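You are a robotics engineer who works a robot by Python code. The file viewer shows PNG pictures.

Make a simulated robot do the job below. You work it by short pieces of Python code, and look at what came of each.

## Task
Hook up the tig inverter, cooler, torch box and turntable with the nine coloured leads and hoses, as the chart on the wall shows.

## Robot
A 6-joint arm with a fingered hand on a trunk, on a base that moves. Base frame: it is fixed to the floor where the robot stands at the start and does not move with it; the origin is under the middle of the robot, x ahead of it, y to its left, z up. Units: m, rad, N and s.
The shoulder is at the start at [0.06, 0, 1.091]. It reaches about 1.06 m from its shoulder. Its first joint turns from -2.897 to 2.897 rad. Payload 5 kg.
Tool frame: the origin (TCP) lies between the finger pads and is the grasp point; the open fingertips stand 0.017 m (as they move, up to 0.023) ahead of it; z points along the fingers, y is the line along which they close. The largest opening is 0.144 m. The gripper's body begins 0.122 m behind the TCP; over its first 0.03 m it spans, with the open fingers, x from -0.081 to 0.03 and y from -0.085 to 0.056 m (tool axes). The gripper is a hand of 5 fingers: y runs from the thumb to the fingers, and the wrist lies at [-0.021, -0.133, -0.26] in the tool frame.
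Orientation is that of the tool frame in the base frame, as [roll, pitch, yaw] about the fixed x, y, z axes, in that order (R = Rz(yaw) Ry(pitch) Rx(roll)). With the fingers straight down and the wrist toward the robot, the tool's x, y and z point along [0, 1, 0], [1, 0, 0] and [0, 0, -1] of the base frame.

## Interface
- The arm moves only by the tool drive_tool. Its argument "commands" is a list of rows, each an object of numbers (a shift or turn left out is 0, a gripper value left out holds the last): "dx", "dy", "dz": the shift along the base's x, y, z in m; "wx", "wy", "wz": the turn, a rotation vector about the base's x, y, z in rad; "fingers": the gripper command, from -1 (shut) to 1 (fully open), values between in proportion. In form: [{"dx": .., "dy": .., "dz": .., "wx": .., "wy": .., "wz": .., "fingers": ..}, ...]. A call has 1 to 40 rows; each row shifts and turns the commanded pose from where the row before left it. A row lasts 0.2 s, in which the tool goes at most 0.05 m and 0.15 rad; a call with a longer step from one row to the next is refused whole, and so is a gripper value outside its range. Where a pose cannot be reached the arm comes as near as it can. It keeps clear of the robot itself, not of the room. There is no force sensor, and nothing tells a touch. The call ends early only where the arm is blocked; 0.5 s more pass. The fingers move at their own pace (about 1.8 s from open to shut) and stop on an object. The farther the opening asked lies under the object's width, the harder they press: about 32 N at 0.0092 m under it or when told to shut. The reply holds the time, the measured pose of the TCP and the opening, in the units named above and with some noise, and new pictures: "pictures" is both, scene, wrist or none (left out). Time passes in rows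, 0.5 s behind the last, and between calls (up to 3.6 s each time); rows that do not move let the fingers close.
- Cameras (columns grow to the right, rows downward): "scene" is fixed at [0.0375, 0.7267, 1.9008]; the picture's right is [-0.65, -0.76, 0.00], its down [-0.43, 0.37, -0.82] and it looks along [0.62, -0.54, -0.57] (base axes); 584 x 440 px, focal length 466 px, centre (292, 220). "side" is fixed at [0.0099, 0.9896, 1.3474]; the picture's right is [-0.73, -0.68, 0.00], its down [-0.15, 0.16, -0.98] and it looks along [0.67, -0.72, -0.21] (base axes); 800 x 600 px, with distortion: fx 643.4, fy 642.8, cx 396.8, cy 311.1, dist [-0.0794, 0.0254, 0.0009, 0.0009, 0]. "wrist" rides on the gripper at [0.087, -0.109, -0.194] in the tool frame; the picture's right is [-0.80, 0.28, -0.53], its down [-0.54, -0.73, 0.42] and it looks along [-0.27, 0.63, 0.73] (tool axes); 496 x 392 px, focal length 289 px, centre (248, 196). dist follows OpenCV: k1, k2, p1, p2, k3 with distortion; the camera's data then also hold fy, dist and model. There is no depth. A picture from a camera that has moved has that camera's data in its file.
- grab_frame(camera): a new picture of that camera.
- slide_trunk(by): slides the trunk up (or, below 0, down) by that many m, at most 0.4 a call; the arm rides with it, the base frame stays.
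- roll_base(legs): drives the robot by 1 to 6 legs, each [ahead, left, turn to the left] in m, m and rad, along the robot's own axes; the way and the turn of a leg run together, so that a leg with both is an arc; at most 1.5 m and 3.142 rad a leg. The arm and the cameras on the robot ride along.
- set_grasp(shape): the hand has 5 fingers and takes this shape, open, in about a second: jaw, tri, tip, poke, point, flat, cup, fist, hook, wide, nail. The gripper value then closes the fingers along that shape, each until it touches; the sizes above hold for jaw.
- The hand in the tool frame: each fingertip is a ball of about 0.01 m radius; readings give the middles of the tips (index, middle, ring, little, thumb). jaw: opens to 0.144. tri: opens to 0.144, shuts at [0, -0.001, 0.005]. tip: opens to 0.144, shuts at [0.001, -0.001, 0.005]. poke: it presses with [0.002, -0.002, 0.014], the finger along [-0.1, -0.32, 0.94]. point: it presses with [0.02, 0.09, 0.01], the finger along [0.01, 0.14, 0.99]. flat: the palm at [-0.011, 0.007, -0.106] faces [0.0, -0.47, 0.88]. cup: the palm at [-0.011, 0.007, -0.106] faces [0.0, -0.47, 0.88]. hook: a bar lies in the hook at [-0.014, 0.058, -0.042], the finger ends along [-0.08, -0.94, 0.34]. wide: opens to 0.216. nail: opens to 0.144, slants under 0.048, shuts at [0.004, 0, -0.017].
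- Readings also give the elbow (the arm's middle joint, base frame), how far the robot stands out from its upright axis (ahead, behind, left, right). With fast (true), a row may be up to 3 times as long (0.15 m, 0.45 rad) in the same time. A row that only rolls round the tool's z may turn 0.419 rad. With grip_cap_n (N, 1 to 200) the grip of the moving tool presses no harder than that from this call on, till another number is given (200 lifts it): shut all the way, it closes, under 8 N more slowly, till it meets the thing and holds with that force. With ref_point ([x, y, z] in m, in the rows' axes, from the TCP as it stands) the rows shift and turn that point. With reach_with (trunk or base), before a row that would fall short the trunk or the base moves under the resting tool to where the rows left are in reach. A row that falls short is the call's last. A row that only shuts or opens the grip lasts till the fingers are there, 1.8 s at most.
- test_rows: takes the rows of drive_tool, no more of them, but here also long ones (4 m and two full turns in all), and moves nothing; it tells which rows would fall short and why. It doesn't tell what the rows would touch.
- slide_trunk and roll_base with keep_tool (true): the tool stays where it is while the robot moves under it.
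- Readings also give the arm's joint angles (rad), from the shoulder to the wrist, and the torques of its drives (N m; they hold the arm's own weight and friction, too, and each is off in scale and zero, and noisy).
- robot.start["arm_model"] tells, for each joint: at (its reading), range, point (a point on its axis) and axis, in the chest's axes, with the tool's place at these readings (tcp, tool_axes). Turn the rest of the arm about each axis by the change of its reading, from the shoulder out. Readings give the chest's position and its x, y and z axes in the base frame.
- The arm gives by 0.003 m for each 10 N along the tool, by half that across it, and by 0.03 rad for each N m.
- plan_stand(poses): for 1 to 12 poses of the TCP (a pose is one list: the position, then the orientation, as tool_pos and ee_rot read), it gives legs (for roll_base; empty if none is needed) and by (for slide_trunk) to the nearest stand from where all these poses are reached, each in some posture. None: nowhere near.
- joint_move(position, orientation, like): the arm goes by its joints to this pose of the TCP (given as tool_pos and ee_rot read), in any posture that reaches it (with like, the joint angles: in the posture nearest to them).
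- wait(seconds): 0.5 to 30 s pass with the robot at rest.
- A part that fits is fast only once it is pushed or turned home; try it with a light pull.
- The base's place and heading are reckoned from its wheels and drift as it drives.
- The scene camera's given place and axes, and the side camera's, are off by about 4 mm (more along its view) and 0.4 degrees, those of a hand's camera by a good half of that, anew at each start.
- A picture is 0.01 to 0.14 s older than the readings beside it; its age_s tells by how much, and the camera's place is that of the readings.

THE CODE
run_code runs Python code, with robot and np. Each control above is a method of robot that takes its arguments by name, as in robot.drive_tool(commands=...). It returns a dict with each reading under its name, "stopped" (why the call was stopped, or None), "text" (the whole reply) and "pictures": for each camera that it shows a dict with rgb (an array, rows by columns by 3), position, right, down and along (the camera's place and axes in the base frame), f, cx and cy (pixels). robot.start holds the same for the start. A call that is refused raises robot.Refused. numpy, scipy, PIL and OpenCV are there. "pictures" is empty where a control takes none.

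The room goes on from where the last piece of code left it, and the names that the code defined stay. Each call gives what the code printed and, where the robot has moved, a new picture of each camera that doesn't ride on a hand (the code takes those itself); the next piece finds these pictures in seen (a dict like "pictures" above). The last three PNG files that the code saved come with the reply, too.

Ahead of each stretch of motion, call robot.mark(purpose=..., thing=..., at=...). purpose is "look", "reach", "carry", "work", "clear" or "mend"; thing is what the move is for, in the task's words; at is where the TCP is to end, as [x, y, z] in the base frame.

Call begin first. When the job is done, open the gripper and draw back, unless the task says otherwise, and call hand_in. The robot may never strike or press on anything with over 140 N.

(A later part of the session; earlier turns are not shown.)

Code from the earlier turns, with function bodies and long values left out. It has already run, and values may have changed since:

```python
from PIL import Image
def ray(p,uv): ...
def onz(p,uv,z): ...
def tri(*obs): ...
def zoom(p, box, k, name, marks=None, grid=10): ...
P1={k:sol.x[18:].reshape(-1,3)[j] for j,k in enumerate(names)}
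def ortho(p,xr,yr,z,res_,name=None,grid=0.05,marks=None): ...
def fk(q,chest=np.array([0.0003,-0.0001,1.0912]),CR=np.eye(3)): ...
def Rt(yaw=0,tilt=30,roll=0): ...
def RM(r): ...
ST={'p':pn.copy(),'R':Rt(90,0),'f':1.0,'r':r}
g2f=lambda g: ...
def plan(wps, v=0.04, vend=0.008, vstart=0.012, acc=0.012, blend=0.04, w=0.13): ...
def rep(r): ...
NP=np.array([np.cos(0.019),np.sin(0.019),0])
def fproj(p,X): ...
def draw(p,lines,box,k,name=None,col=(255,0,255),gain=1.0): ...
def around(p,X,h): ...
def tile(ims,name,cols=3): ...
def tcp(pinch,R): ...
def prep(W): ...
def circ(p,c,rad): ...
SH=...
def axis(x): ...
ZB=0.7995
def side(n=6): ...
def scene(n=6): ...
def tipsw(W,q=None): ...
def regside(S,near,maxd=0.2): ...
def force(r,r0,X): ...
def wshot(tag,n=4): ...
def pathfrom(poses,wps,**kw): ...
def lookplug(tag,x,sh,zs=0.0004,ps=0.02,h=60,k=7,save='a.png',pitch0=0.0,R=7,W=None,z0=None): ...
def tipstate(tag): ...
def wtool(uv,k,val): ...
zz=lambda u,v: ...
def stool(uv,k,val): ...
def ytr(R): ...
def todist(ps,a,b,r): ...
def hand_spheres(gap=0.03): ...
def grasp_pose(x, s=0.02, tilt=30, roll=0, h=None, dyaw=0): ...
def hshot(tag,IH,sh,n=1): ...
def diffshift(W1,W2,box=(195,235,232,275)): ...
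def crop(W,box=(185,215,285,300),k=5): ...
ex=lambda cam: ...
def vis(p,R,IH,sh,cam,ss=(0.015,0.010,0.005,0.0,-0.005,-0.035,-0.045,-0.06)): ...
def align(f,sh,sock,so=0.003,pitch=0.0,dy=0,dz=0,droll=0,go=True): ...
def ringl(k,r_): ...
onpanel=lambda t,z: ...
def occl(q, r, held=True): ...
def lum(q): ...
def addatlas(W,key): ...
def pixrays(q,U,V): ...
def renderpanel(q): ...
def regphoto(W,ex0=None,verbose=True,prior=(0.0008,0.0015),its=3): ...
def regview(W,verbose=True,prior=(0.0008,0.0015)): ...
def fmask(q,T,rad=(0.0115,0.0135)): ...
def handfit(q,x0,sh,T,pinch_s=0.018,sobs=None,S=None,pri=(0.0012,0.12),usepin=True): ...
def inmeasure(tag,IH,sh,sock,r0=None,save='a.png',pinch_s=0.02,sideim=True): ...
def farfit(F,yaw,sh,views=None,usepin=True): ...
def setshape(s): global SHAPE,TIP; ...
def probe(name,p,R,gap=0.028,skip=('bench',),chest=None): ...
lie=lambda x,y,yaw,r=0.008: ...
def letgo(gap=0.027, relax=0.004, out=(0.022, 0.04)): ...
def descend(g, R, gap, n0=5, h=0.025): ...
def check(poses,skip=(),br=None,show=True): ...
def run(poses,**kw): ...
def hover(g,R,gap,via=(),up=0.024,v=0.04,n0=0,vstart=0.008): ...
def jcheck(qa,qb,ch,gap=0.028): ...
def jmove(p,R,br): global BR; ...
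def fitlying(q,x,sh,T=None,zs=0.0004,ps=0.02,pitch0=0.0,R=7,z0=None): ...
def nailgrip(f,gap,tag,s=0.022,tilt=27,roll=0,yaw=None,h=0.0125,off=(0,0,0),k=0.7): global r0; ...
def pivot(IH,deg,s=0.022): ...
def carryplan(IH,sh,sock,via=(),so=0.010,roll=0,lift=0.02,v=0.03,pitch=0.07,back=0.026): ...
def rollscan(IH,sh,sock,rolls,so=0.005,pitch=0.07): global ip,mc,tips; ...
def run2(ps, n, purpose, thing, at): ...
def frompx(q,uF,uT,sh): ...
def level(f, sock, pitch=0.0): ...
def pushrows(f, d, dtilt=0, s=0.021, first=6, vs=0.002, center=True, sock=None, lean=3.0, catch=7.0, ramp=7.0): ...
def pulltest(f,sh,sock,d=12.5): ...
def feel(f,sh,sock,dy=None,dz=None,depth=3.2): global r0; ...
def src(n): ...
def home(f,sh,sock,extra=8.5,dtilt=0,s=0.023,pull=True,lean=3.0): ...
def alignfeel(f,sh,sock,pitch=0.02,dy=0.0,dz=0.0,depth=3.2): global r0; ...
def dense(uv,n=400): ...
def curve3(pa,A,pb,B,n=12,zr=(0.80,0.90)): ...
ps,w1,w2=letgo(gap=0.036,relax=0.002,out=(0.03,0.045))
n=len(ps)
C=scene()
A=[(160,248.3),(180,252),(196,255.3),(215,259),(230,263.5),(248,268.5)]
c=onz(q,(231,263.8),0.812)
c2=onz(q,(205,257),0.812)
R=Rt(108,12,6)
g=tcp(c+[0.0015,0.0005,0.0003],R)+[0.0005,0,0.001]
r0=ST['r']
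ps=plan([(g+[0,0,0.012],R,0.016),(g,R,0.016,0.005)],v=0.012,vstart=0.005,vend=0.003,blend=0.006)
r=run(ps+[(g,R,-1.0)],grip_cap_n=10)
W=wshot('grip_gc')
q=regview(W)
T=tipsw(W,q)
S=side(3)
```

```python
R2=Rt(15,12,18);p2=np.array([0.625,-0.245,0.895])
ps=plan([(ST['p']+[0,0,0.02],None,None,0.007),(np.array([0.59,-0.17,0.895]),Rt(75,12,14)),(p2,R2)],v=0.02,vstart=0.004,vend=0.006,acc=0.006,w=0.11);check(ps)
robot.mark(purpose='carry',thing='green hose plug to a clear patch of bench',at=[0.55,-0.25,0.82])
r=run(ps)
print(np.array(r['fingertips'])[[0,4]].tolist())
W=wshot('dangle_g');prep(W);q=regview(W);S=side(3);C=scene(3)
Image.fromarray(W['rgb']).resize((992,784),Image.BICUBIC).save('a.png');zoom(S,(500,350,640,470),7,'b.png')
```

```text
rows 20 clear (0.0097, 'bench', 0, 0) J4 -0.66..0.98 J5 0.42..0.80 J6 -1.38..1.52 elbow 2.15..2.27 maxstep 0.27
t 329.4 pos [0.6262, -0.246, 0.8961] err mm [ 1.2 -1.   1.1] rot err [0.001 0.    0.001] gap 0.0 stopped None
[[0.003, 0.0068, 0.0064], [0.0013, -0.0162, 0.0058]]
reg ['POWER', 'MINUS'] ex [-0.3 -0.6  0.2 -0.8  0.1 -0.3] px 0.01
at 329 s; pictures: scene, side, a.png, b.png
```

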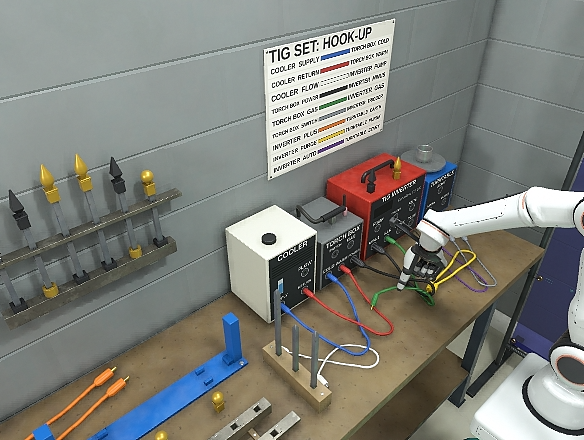

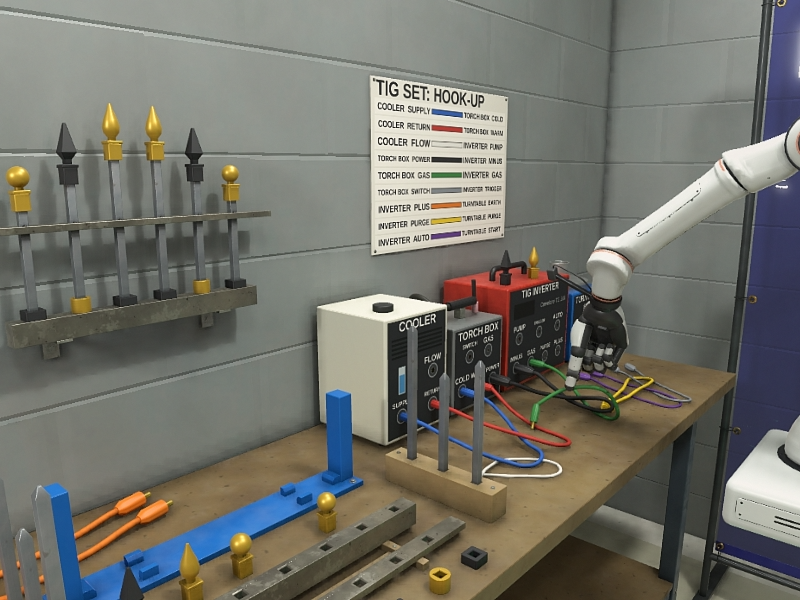

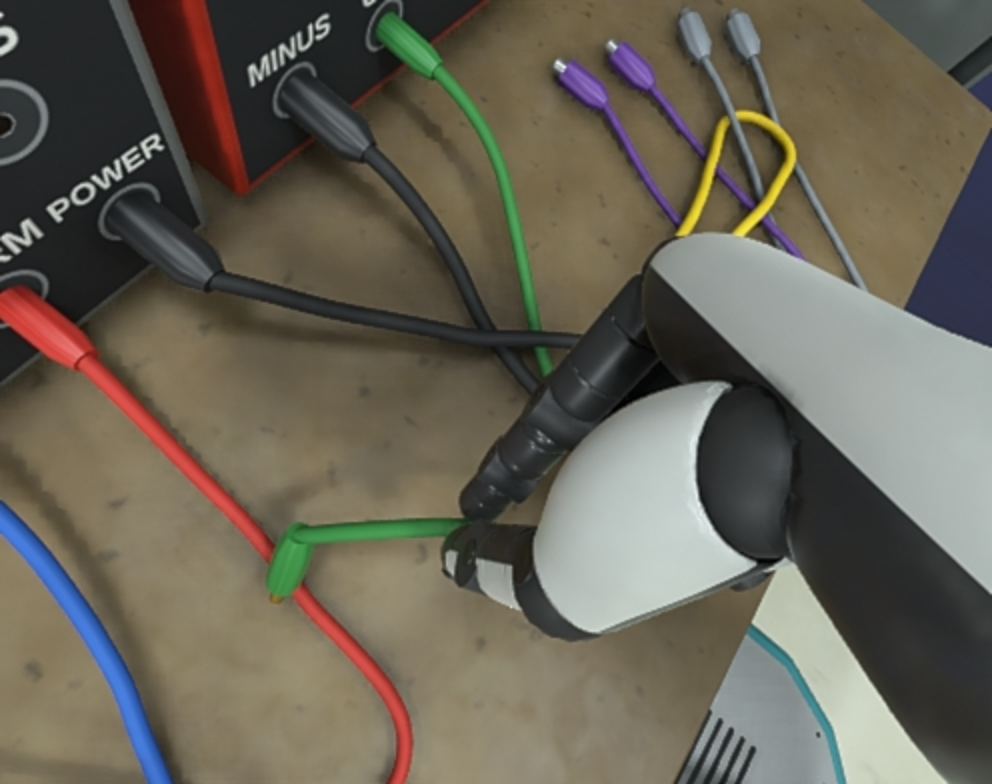

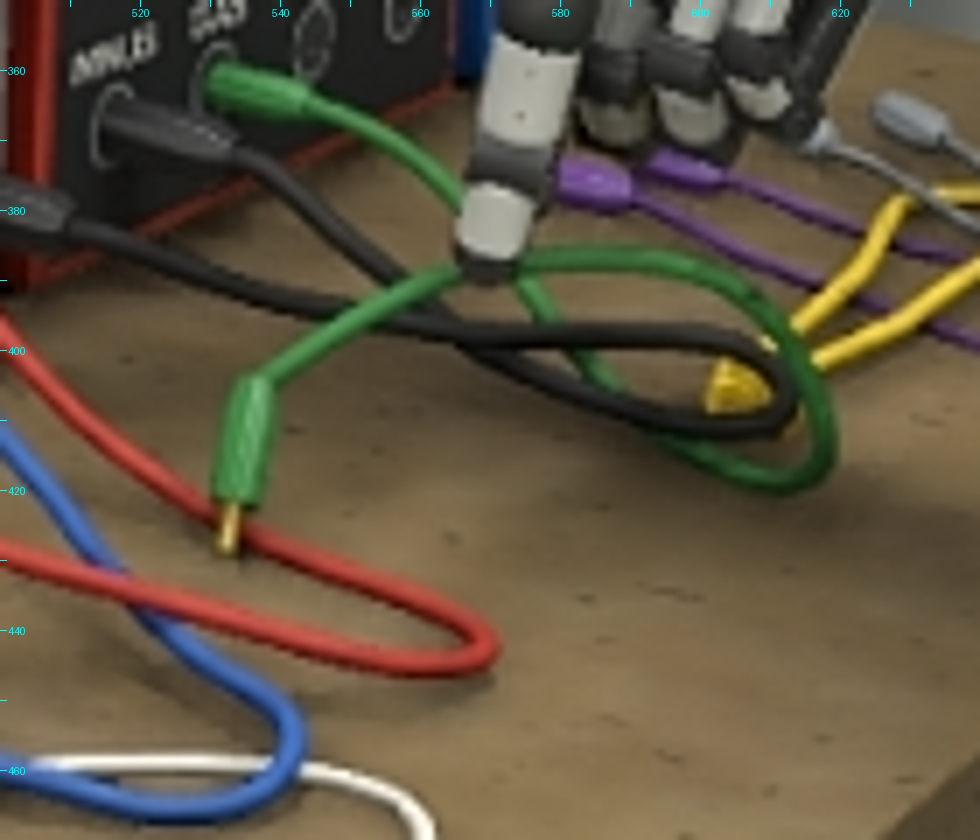

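```python
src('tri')
Sr,_=regside(S,P1['WARM'])
tail=tri([(q,(149,267)),(Sr,(536.5,404.3))]) if 0 else None
def tri2(obs):
    A=np.zeros((3,3));b=np.zeros(3)
    for p,uv in obs:
        o,v=ray(p,uv);v=v/np.linalg.norm(v);M=np.eye(3)-np.outer(v,v);A+=M;b+=M@o
    X=np.linalg.solve(A,b);return X,[round(float(np.linalg.norm(fproj(p,X)[0]-uv)),2) for p,uv in obs]
print('tail',tri2([(q,(149,267)),(Sr,(536.5,404.3))]));print('tip',tri2([(q,(137.5,300)),(Sr,(532.4,428.7))]));print(tipsw(W,q))
print(curve3(q,[(80,210),(110,245),(135,275),(160,308),(190,337)],Sr,[(501,396),(512,409),(525,419.5),(540,428),(556,434),(567,440)],6).round(3))
zoom(C,(360,260,450,340),10,'a.png')
```

```text
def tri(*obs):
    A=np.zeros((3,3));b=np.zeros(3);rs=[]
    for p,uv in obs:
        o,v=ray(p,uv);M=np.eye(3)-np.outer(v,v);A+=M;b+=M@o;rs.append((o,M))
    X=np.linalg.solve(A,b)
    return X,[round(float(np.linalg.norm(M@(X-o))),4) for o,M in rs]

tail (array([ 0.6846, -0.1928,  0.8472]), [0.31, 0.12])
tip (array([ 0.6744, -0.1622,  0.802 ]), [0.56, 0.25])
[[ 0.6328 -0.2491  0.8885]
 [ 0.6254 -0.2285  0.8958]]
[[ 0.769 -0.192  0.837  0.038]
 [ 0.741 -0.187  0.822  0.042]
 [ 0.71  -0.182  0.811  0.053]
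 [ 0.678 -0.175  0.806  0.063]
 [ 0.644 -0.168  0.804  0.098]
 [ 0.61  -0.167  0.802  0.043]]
at 329 s; pictures: a.png
```

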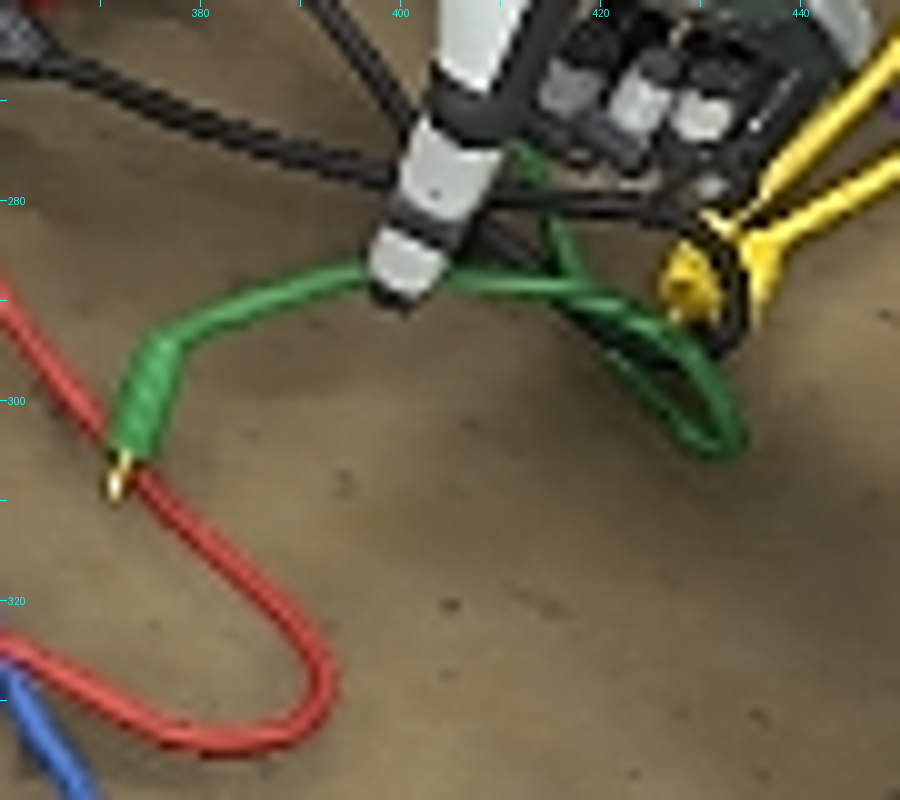

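```python
ps=plan([(np.array([0.63,-0.25,0.918]),Rt(10,12,18)),(np.array([0.63,-0.265,0.918]),Rt(-10,12,18)),(np.array([0.626,-0.263,0.90]),Rt(-10,12,18)),(np.array([0.598,-0.258,0.865]),Rt(-10,12,14)),(np.array([0.565,-0.255,0.828]),Rt(-10,12,8)),(np.array([0.553,-0.254,0.822]),Rt(-10,12,6))],v=0.013,vstart=0.005,vend=0.005,acc=0.005,w=0.07,blend=0.012);check(ps)
r=run(ps)
W=wshot('laid_g');prep(W);q=regview(W);S=side(3);C=scene(3)
Image.fromarray(W['rgb']).resize((992,784),Image.BICUBIC).save('a.png');zoom(S,(500,350,660,470),6,'b.png')
```

```text
rows 18 clear (0.0076, 'bench', 0, 17) J4 -1.06..-0.67 J5 0.83..1.06 J6 1.53..2.37 elbow 2.06..2.30 maxstep 0.06
t 333.4 pos [0.5546, -0.2548, 0.823] err mm [ 1.6 -0.8  1. ] rot err [ 0.001 -0.001  0.004] gap 0.0 stopped None
at 334 s; pictures: scene, side, a.png, b.png
```

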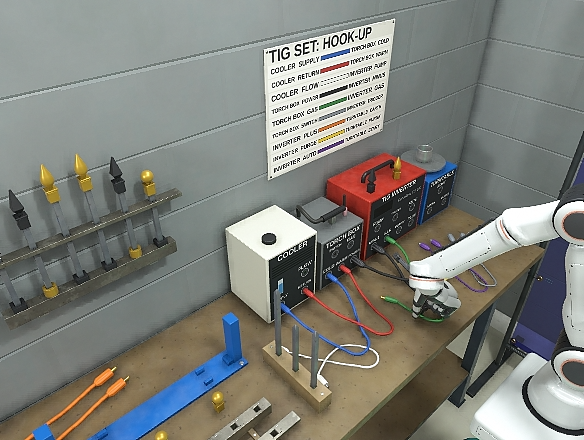

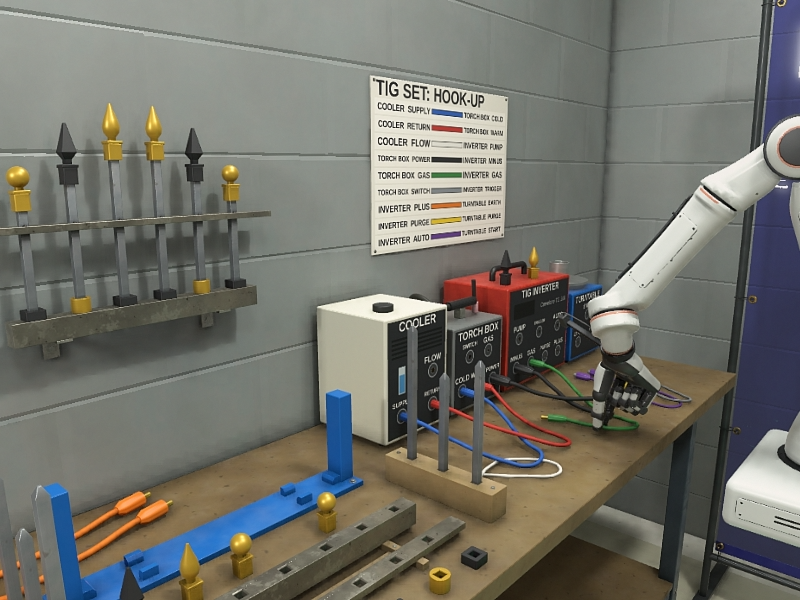

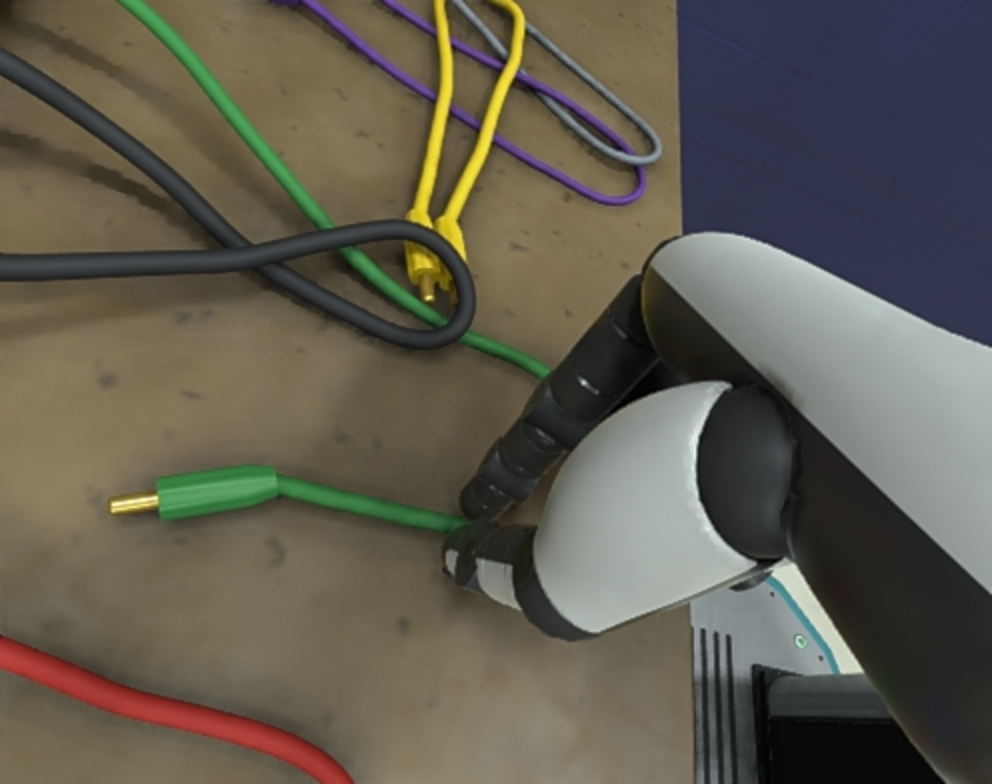

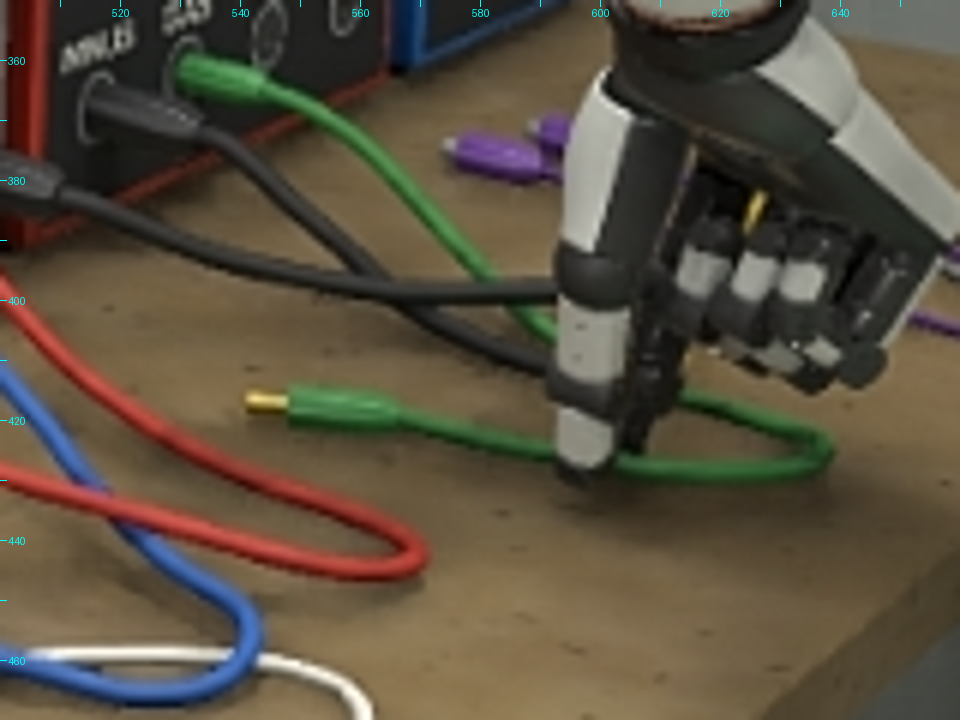

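```python
sh=SH['hose']
fg=lookplug('x',frompx(q,(79,249),(138,240.5),sh),sh,W=W,save=None)
p=ST['p'].copy();R=ST['R'].copy()
pm=np.array([0.615,-0.24,0.875]);Rm=Rt(15,24,3)
ps=pathfrom([(p,R,g2f(0.02))],[(p+[0.003,0,0.02],R,0.02,0.012),(pm,Rm,0.04)],vstart=0.006);check(ps)
robot.mark(purpose='clear',thing='green hose',at=pm.round(3).tolist())
r=run(ps)
r=robot.set_grasp(shape='nail');setshape('nail');ST['f']=1.0;rep(r)
f=lookplug('pre_g1c',fg['x'],sh,h=80,k=5,R=12)
S=side(3);C=scene(3)
```

```text
plug [ 0.6747 -0.2309  0.8077  0.4446 -0.0231] yaw 25.5 moved [-1.1  0.1  0.2] [0.1] arm err [0.7 0.5 0.2]
rows 9 clear (0.0073, 'bench', 0, 0) J4 -1.41..-1.05 J5 0.70..1.05 J6 2.31..2.48 elbow 2.29..2.41 maxstep 0.09
t 336.6 pos [0.6159, -0.2397, 0.8746] err mm [ 0.9  0.3 -0.4] rot err [ 0.    -0.001  0.003] gap 0.0378 stopped None
t 337.5 pos [0.6158, -0.2398, 0.8745] err mm [ 0.8  0.2 -0.5] rot err [ 0.002 -0.001  0.001] gap 0.1323 stopped None
frames differ [58. 12.  4.  3.  0.]
reg ['POWER', 'MINUS', 'IGAS', 'IPURGE', 'PLUS', 'TGAS', 'PUMP'] ex [-0.3  0.  -0.8 -0.3  0.5 -0.1] px 0.06
plug [ 0.677  -0.2238  0.8076  0.4515 -0.002 ] yaw 25.9 moved [ 2.3  7.  -0. ] [0.39] arm err [ 1.1 -0.4 -0.9]
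at 341 s; pictures: scene, side, a.png
```

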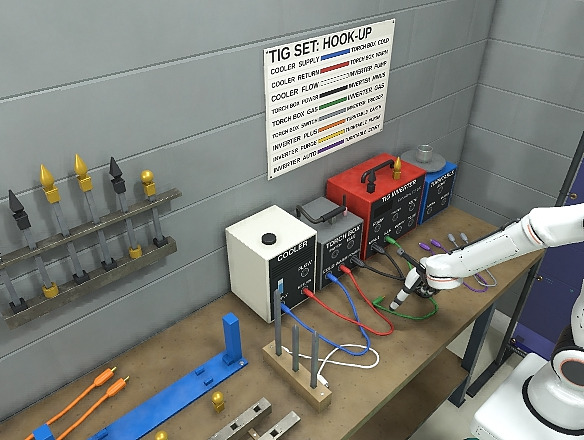

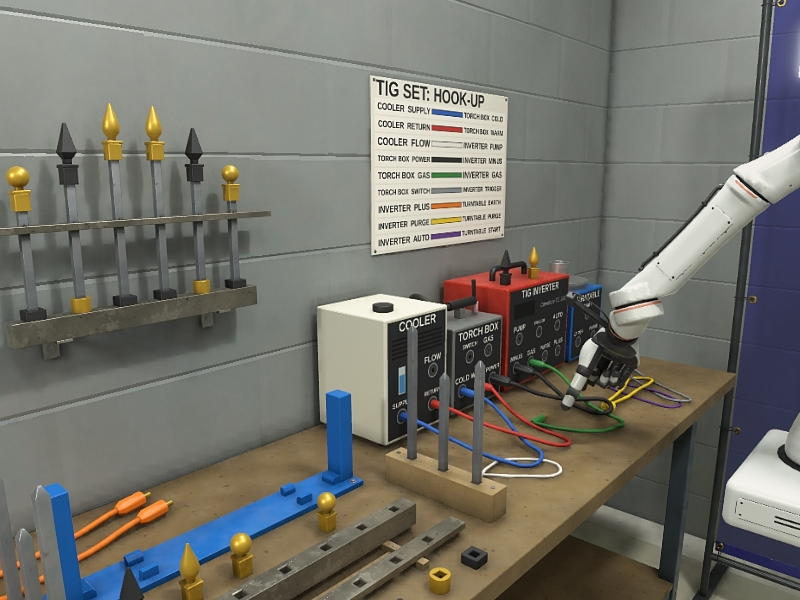

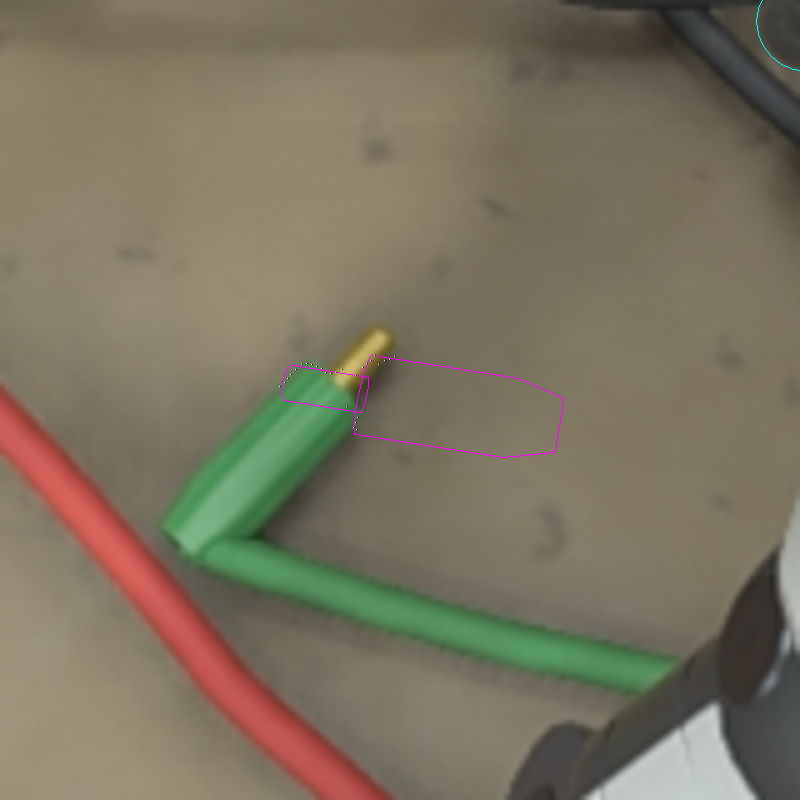

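```python
q=f['q'];W=f['W']
Image.fromarray(W['rgb']).resize((992,784),Image.BICUBIC).save('b.png')
b=around(q,f['x'][:3]-axis(f['x'])*0.008,80);uv=lambda a,c:(b[0]+a/5,b[1]+c/5)
f=lookplug('x',frompx(q,uv(330,388),uv(190,535),sh),sh,W=W,h=50,k=8)
ortho(q,(0.46,0.86),(-0.45,-0.05),ZB+0.004,0.0005,'c.png')
print([ (j['range']) for j in robot.start['arm_model']['joints']] if 'joints' in robot.start['arm_model'] else robot.start['arm_model'])
for yw in(-45,-55,-65,-75):
    for ch in([0.063,-0.215,1.053],[0.063,-0.215,0.98]):
        probe('g1',np.array([0.695,-0.2,0.797]),Rt(yw,26,0),0.028,chest=ch)
```

```text
reg ['POWER', 'MINUS', 'IGAS', 'IPURGE', 'PLUS', 'TGAS', 'PUMP'] ex [-0.3  0.  -0.8 -0.3  0.5 -0.1] px 0.06
plug [ 0.6829 -0.2203  0.8074 -1.6142 -0.0185] yaw -92.5 moved [-0.6  0.7 -0.1] [0.07] arm err [ 1.1 -0.4 -0.9]
{'at': [0.75171, -0.39881, 0.0, 1.92405, 0.07924, 1.36572, -1.22732], 'range': [[-2.86234, 2.86234], [-1.46608, 2.05949], [0.0, 0.0], [0.03491, 2.56563], [-2.86234, 2.86234], [-2.86234, 2.86234], [-3.00197, 3.00197]], 'point': [[0.0599, -0.0001, -0.1714], [0.0599, -0.0001, 0.0002], [0.0298, 0.028, 0.098], [-0.0142, 0.0691, 0.3414], [0.0803, -0.0193, 0.3865], [0.2839, -0.2096, 0.3992], [0.3261, -0.2096, 0.3433]], 'axis': [[0.0001, 0.0001, -1.0], [0.6829, 0.7305, 0.0001], [0.0, 0.0, 0.0], [0.6829, 0.7305, 0.0001], [0.7298, -0.6822, 0.0457], [0.9522, 0.2915, 0.0914], [0.602, 0.0, -0.7985]], 'slides': [False, False, False, False, False, False, False], 'tcp': [0.4173, -0.1883, 0.1391], 'tool_axes': [[0.0001, 1.0, 0.0001], [1.0, -0.0001, 0.0002], [0.0002, 0.0001, -1.0]]}
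g1 [ 0.695 -0.2    0.797] [-45.  26.  -0.] J1 0.80 el 1.52 J4 3.01 J5 -1.64 J6 0.51 (0.0533, 'tbox', 64) | J1 0.80 el 1.52 J4 -1.12 J5 1.64 J6 2.67 (0.0533, 'tbox', 64)
g1 [ 0.695 -0.2    0.797] [-45.  26.  -0.] J1 0.68 el 1.52 J4 3.07 J5 -1.77 J6 0.49 (0.0533, 'tbox', 64) | J1 0.68 el 1.52 J4 -1.16 J5 1.77 J6 2.54 (0.0533, 'tbox', 64)
g1 [ 0.695 -0.2    0.797] [-55.  26.  -0.] J1 0.87 el 1.39 J4 -3.12 J5 -1.79 J6 0.64 (0.0392, 'tbox', 64) | J1 0.87 el 1.39 J4 -1.09 J5 1.79 J6 2.66 (0.0392, 'tbox', 64)
g1 [ 0.695 -0.2    0.797] [-55.  26.  -0.] J1 0.76 el 1.39 J4 -3.05 J5 -1.93 J6 0.65 (0.0392, 'tbox', 64) | J1 0.76 el 1.39 J4 -1.16 J5 1.93 J6 2.54 (0.0392, 'tbox', 64)
g1 [ 0.695 -0.2    0.797] [-65.  26.  -0.] J1 0.94 el 1.25 J4 -2.96 J5 -1.94 J6 0.79 (0.0206, 'cooler', 62) | J1 0.94 el 1.25 J4 -1.08 J5 1.94 J6 2.66 (0.0206, 'cooler', 62)
g1 [ 0.695 -0.2    0.797] [-65.  26.  -0.] J1 0.83 el 1.25 J4 -2.88 J5 -2.09 J6 0.82 (0.0206, 'cooler', 62) | J1 0.83 el 1.25 J4 -1.16 J5 2.09 J6 2.53 (0.0206, 'cooler', 62)
g1 [ 0.695 -0.2    0.797] [-75.  26.  -0.] J1 1.02 el 1.11 J4 -2.79 J5 -2.10 J6 0.95 (-0.0091, 'cooler', 62) | J1 1.02 el 1.11 J4 -1.08 J5 2.10 J6 2.66 (-0.0091, 'cooler', 62)
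g1 [ 0.695 -0.2    0.797] [-75.  26.  -0.] J1 0.91 el 1.11 J4 -2.69 J5 -2.26 J6 1.01 (-0.0091, 'cooler', 62) | J1 0.91 el 1.11 J4 -1.18 J5 2.26 J6 2.52 (-0.0091, 'cooler', 62)
at 341 s; pictures: b.png, a.png, c.png
```

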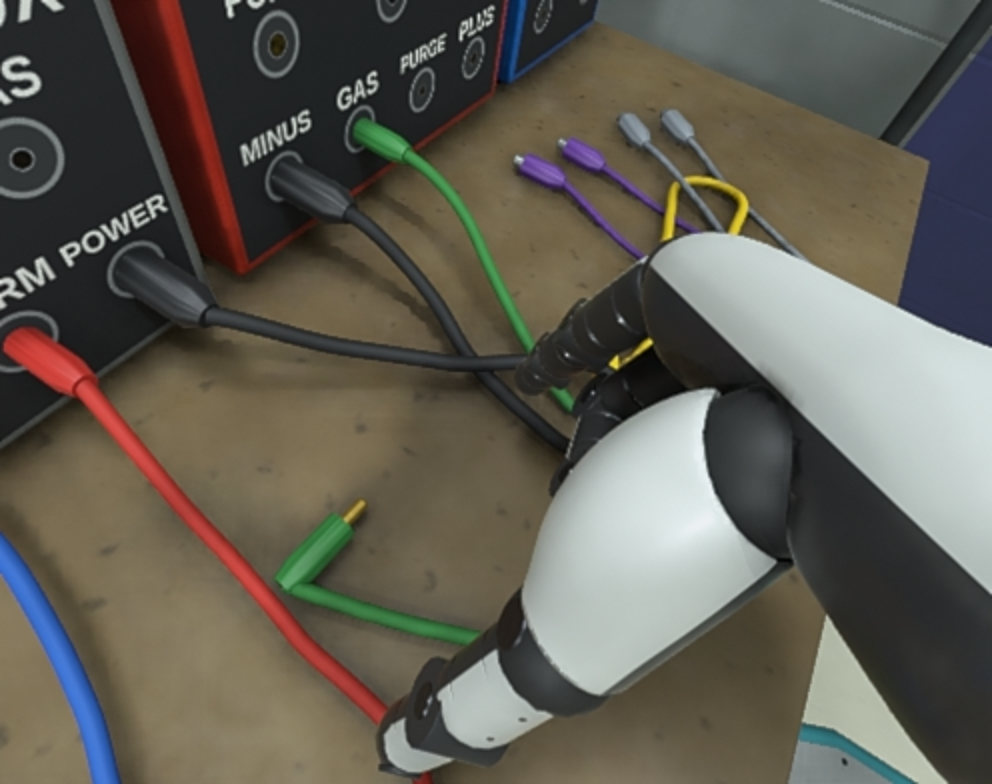

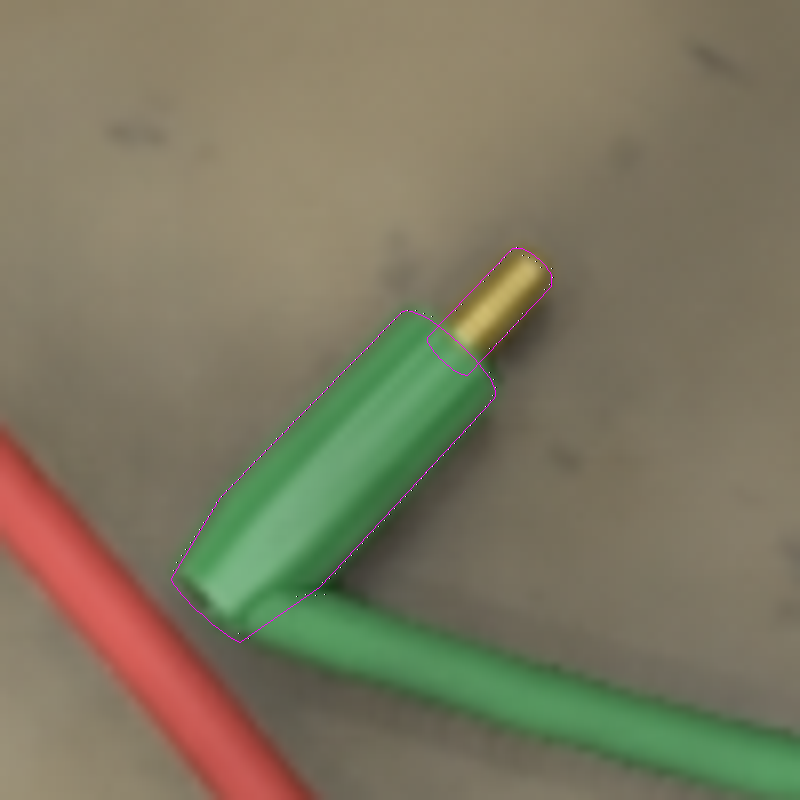

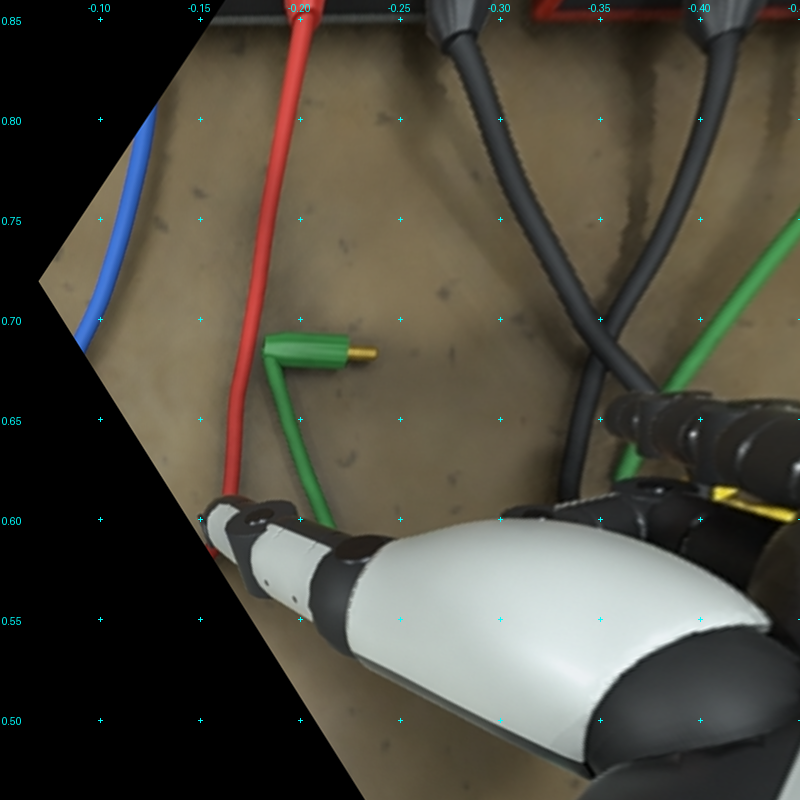

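```python
x0=f['x'].copy();tl=x0[:3]-axis(x0)*0.04
xr=x0.copy();xr[3]=np.radians(-74);xr[4]=0;xr[:3]=tl+axis(xr)*0.04;xr[2]=x0[2]
gF,R=grasp_pose(xr,s=0.0215,tilt=24,roll=1,h=0.011)
gM=gF+[-0.005,0,0.001];gP=gM+[-0.001,-0.028,0.001]
probe('F',gF,R,0.028);probe('P',gP,R,0.028)
ps=plan([(np.array([0.66,-0.238,0.862]),Rt(-45,24,1),0.03),(gP+[0,0,0.024],R,0.03,0.03)],vstart=0.008,vend=0.005)
check(ps)
robot.mark(purpose='mend',thing='green hose plug, folded round by its springy cord',at=gF.round(3).tolist())
r=run(ps)
f=lookplug('hov_g1c',x0,sh,h=70,k=6)
Image.fromarray(f['W']['rgb']).resize((992,784),Image.BICUBIC).save('b.png')
```

```text
F [ 0.692 -0.201  0.796] [-74.  24.   1.] J1 0.98 el 1.16 J4 -2.81 J5 -2.04 J6 0.89 (-0.0014, 'cooler', 62) | J1 0.98 el 1.16 J4 -1.03 J5 2.04 J6 2.67 (-0.0014, 'cooler', 62)
P [ 0.686 -0.229  0.798] [-74.  24.   1.] J1 0.94 el 1.23 J4 -2.86 J5 -1.98 J6 0.84 (0.0049, 'cooler', 62) | J1 0.94 el 1.23 J4 -1.02 J5 1.98 J6 2.68 (0.0049, 'cooler', 62)
rows 16 clear (0.0049, 'cooler', 62, 15) J4 -1.39..-1.05 J5 0.74..2.03 J6 2.49..2.64 elbow 1.23..2.39 maxstep 0.11
t 344.9 pos [0.6861, -0.2299, 0.8211] err mm [ 0.2 -0.9 -1. ] rot err [0.001 0.001 0.   ] gap 0.0305 stopped None
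plug [ 0.6834 -0.2204  0.8073 -1.7118 -0.0274] yaw -98.1 moved [ 0.5 -0.  -0.1] [0.3] arm err [0.3 0.4 0.8]
at 345 s; pictures: scene, side, a.png, b.png
```

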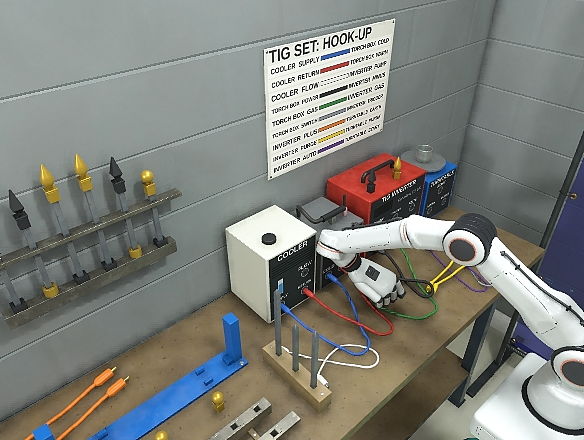

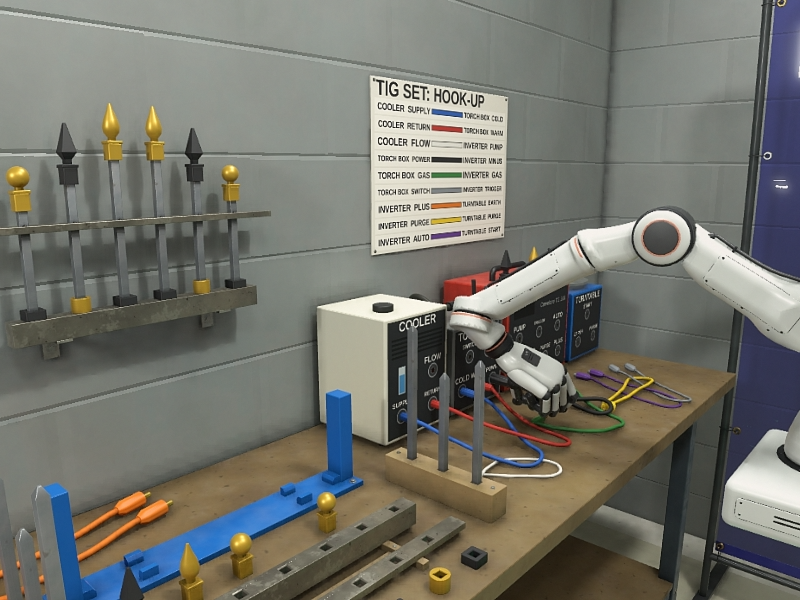

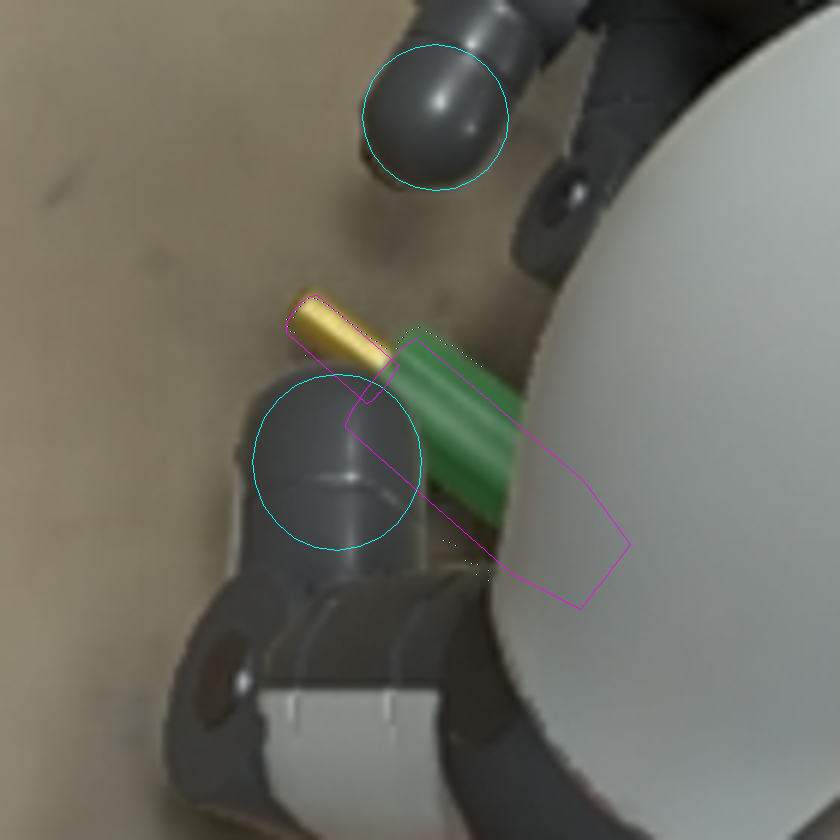

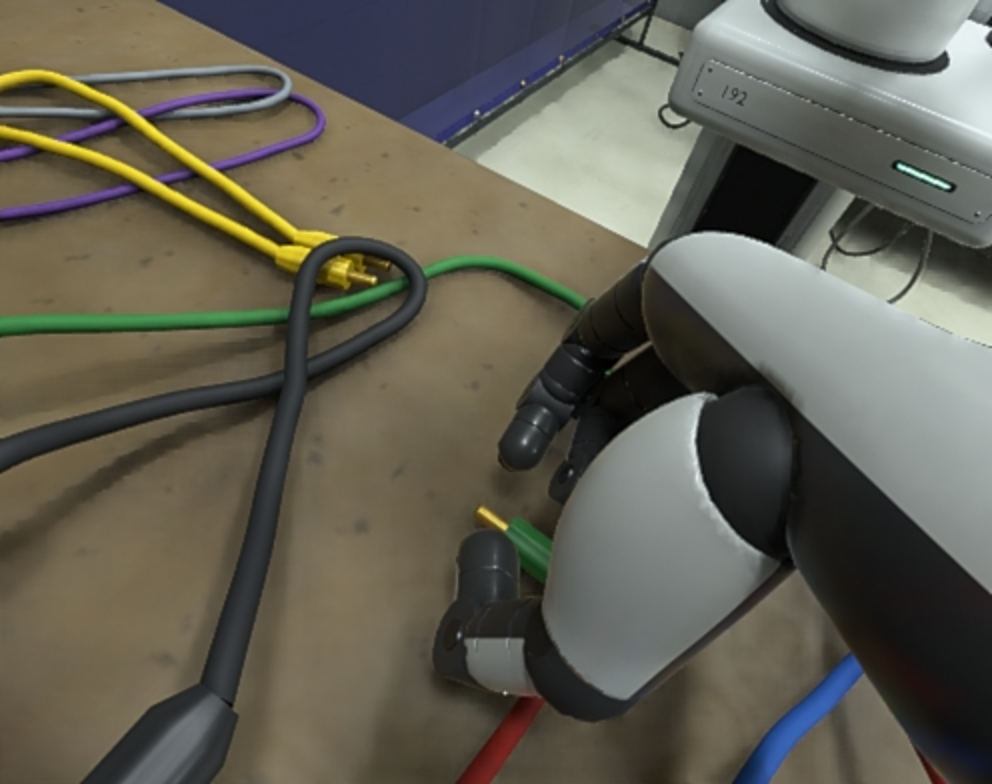

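```python
S=side(3);C=scene(3)
wc=ST['p']+ST['R']@[-0.021,-0.133,-0.26];print(wc)
pts=fk(np.array(ST['r']['joint angles']),np.array(ST['r']['chest position']))[2];print(np.array(pts).round(3))
ims=[]
for v in(S,C):
    ims.append(draw(v,[circ(v,wc,0.058),circ(v,wc,0.04),np.array([[0.8395,-0.07,0.8],[0.8395,-0.07,1.069],[0.837,0.12,1.069]])],around(v,wc,50),7))
tile(ims,'a.png',2)
```

```text
[ 0.7754 -0.0734  1.0534]
[[ 0.121 -0.216  0.882]
 [ 0.121 -0.216  1.053]
 [ 0.203 -0.199  1.119]
 [ 0.417 -0.154  1.242]
 [ 0.546 -0.127  1.205]
 [ 0.776 -0.079  1.055]
 [ 0.742 -0.112  1.003]]
at 345 s; pictures: a.png
```

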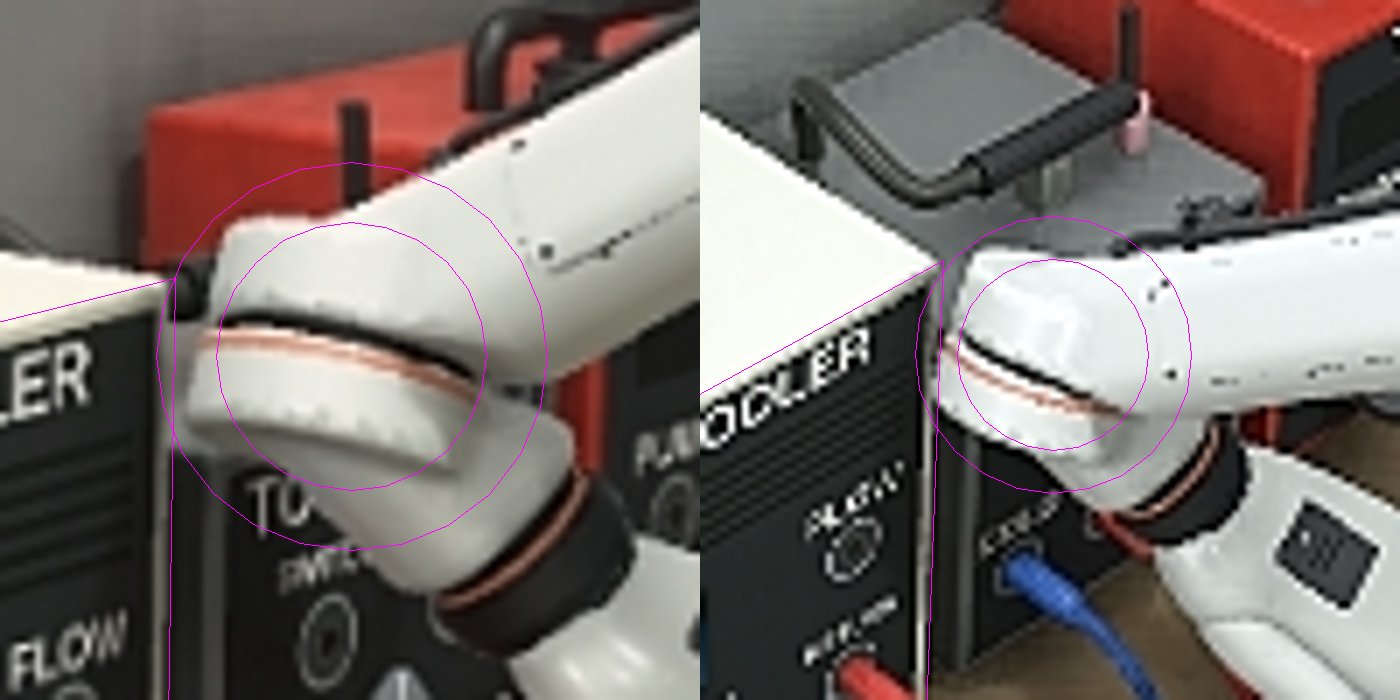

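```python
xr=x0.copy();xr[3]=np.radians(-69);xr[4]=0;xr[:3]=tl+axis(xr)*0.04;xr[2]=x0[2]
gF,RF=grasp_pose(xr,s=0.0215,tilt=24,roll=0.5,h=0.0115);gF-=f['err']*0.5
RM_=Rt(-73,24,1);gM=gF+[-0.0065,-0.001,0.0005];gP=gM+[-0.001,-0.026,0.001];r0=ST['r']
ps=plan([(gP+[0,0,0.003],RM_,0.03),(gP+[0,0.008,0],RM_,0.03),(gM,RM_,0.029,0.006),(gF,RF,0.021,0.003)],v=0.008,vstart=0.005,vend=0.002,blend=0.005,w=0.04);check(ps,skip=('bench',))
r=run(ps);print(np.array(r['fingertips'])[[0,4]].tolist(),force(r,r0,gF)[0])
f=lookplug('slid_g1',xr,sh,h=55,k=8,R=9);print((f['T']-[0,0,ZB])*1e3)
Image.fromarray(f['W']['rgb']).resize((992,784),Image.BICUBIC).save('b.png')
```

```text
rows 12 clear (0.0057, 'cooler', 62, 0) J4 -1.05..-1.02 J5 1.98..2.01 J6 2.64..2.68 elbow 1.20..1.24 maxstep 0.02
t 347.8 pos [0.6932, -0.1998, 0.7978] err mm [-0.1  0.7  1.4] rot err [0.001 0.    0.001] gap 0.021 stopped None
[[0.0041, 0.0194, -0.016], [0.0026, -0.0211, -0.0188]] [0.3 0.5 0.1]
plug [ 0.6922 -0.2186  0.8072 -1.4874 -0.022 ] yaw -85.2 moved [-6.7 -0.9 -0.2] [0.18] arm err [0.1 0.1 0.3]
[[ 674.1972 -204.8941   13.3388]
 [ 711.0669 -187.989    15.6144]]
at 348 s; pictures: scene, side, a.png, b.png
```

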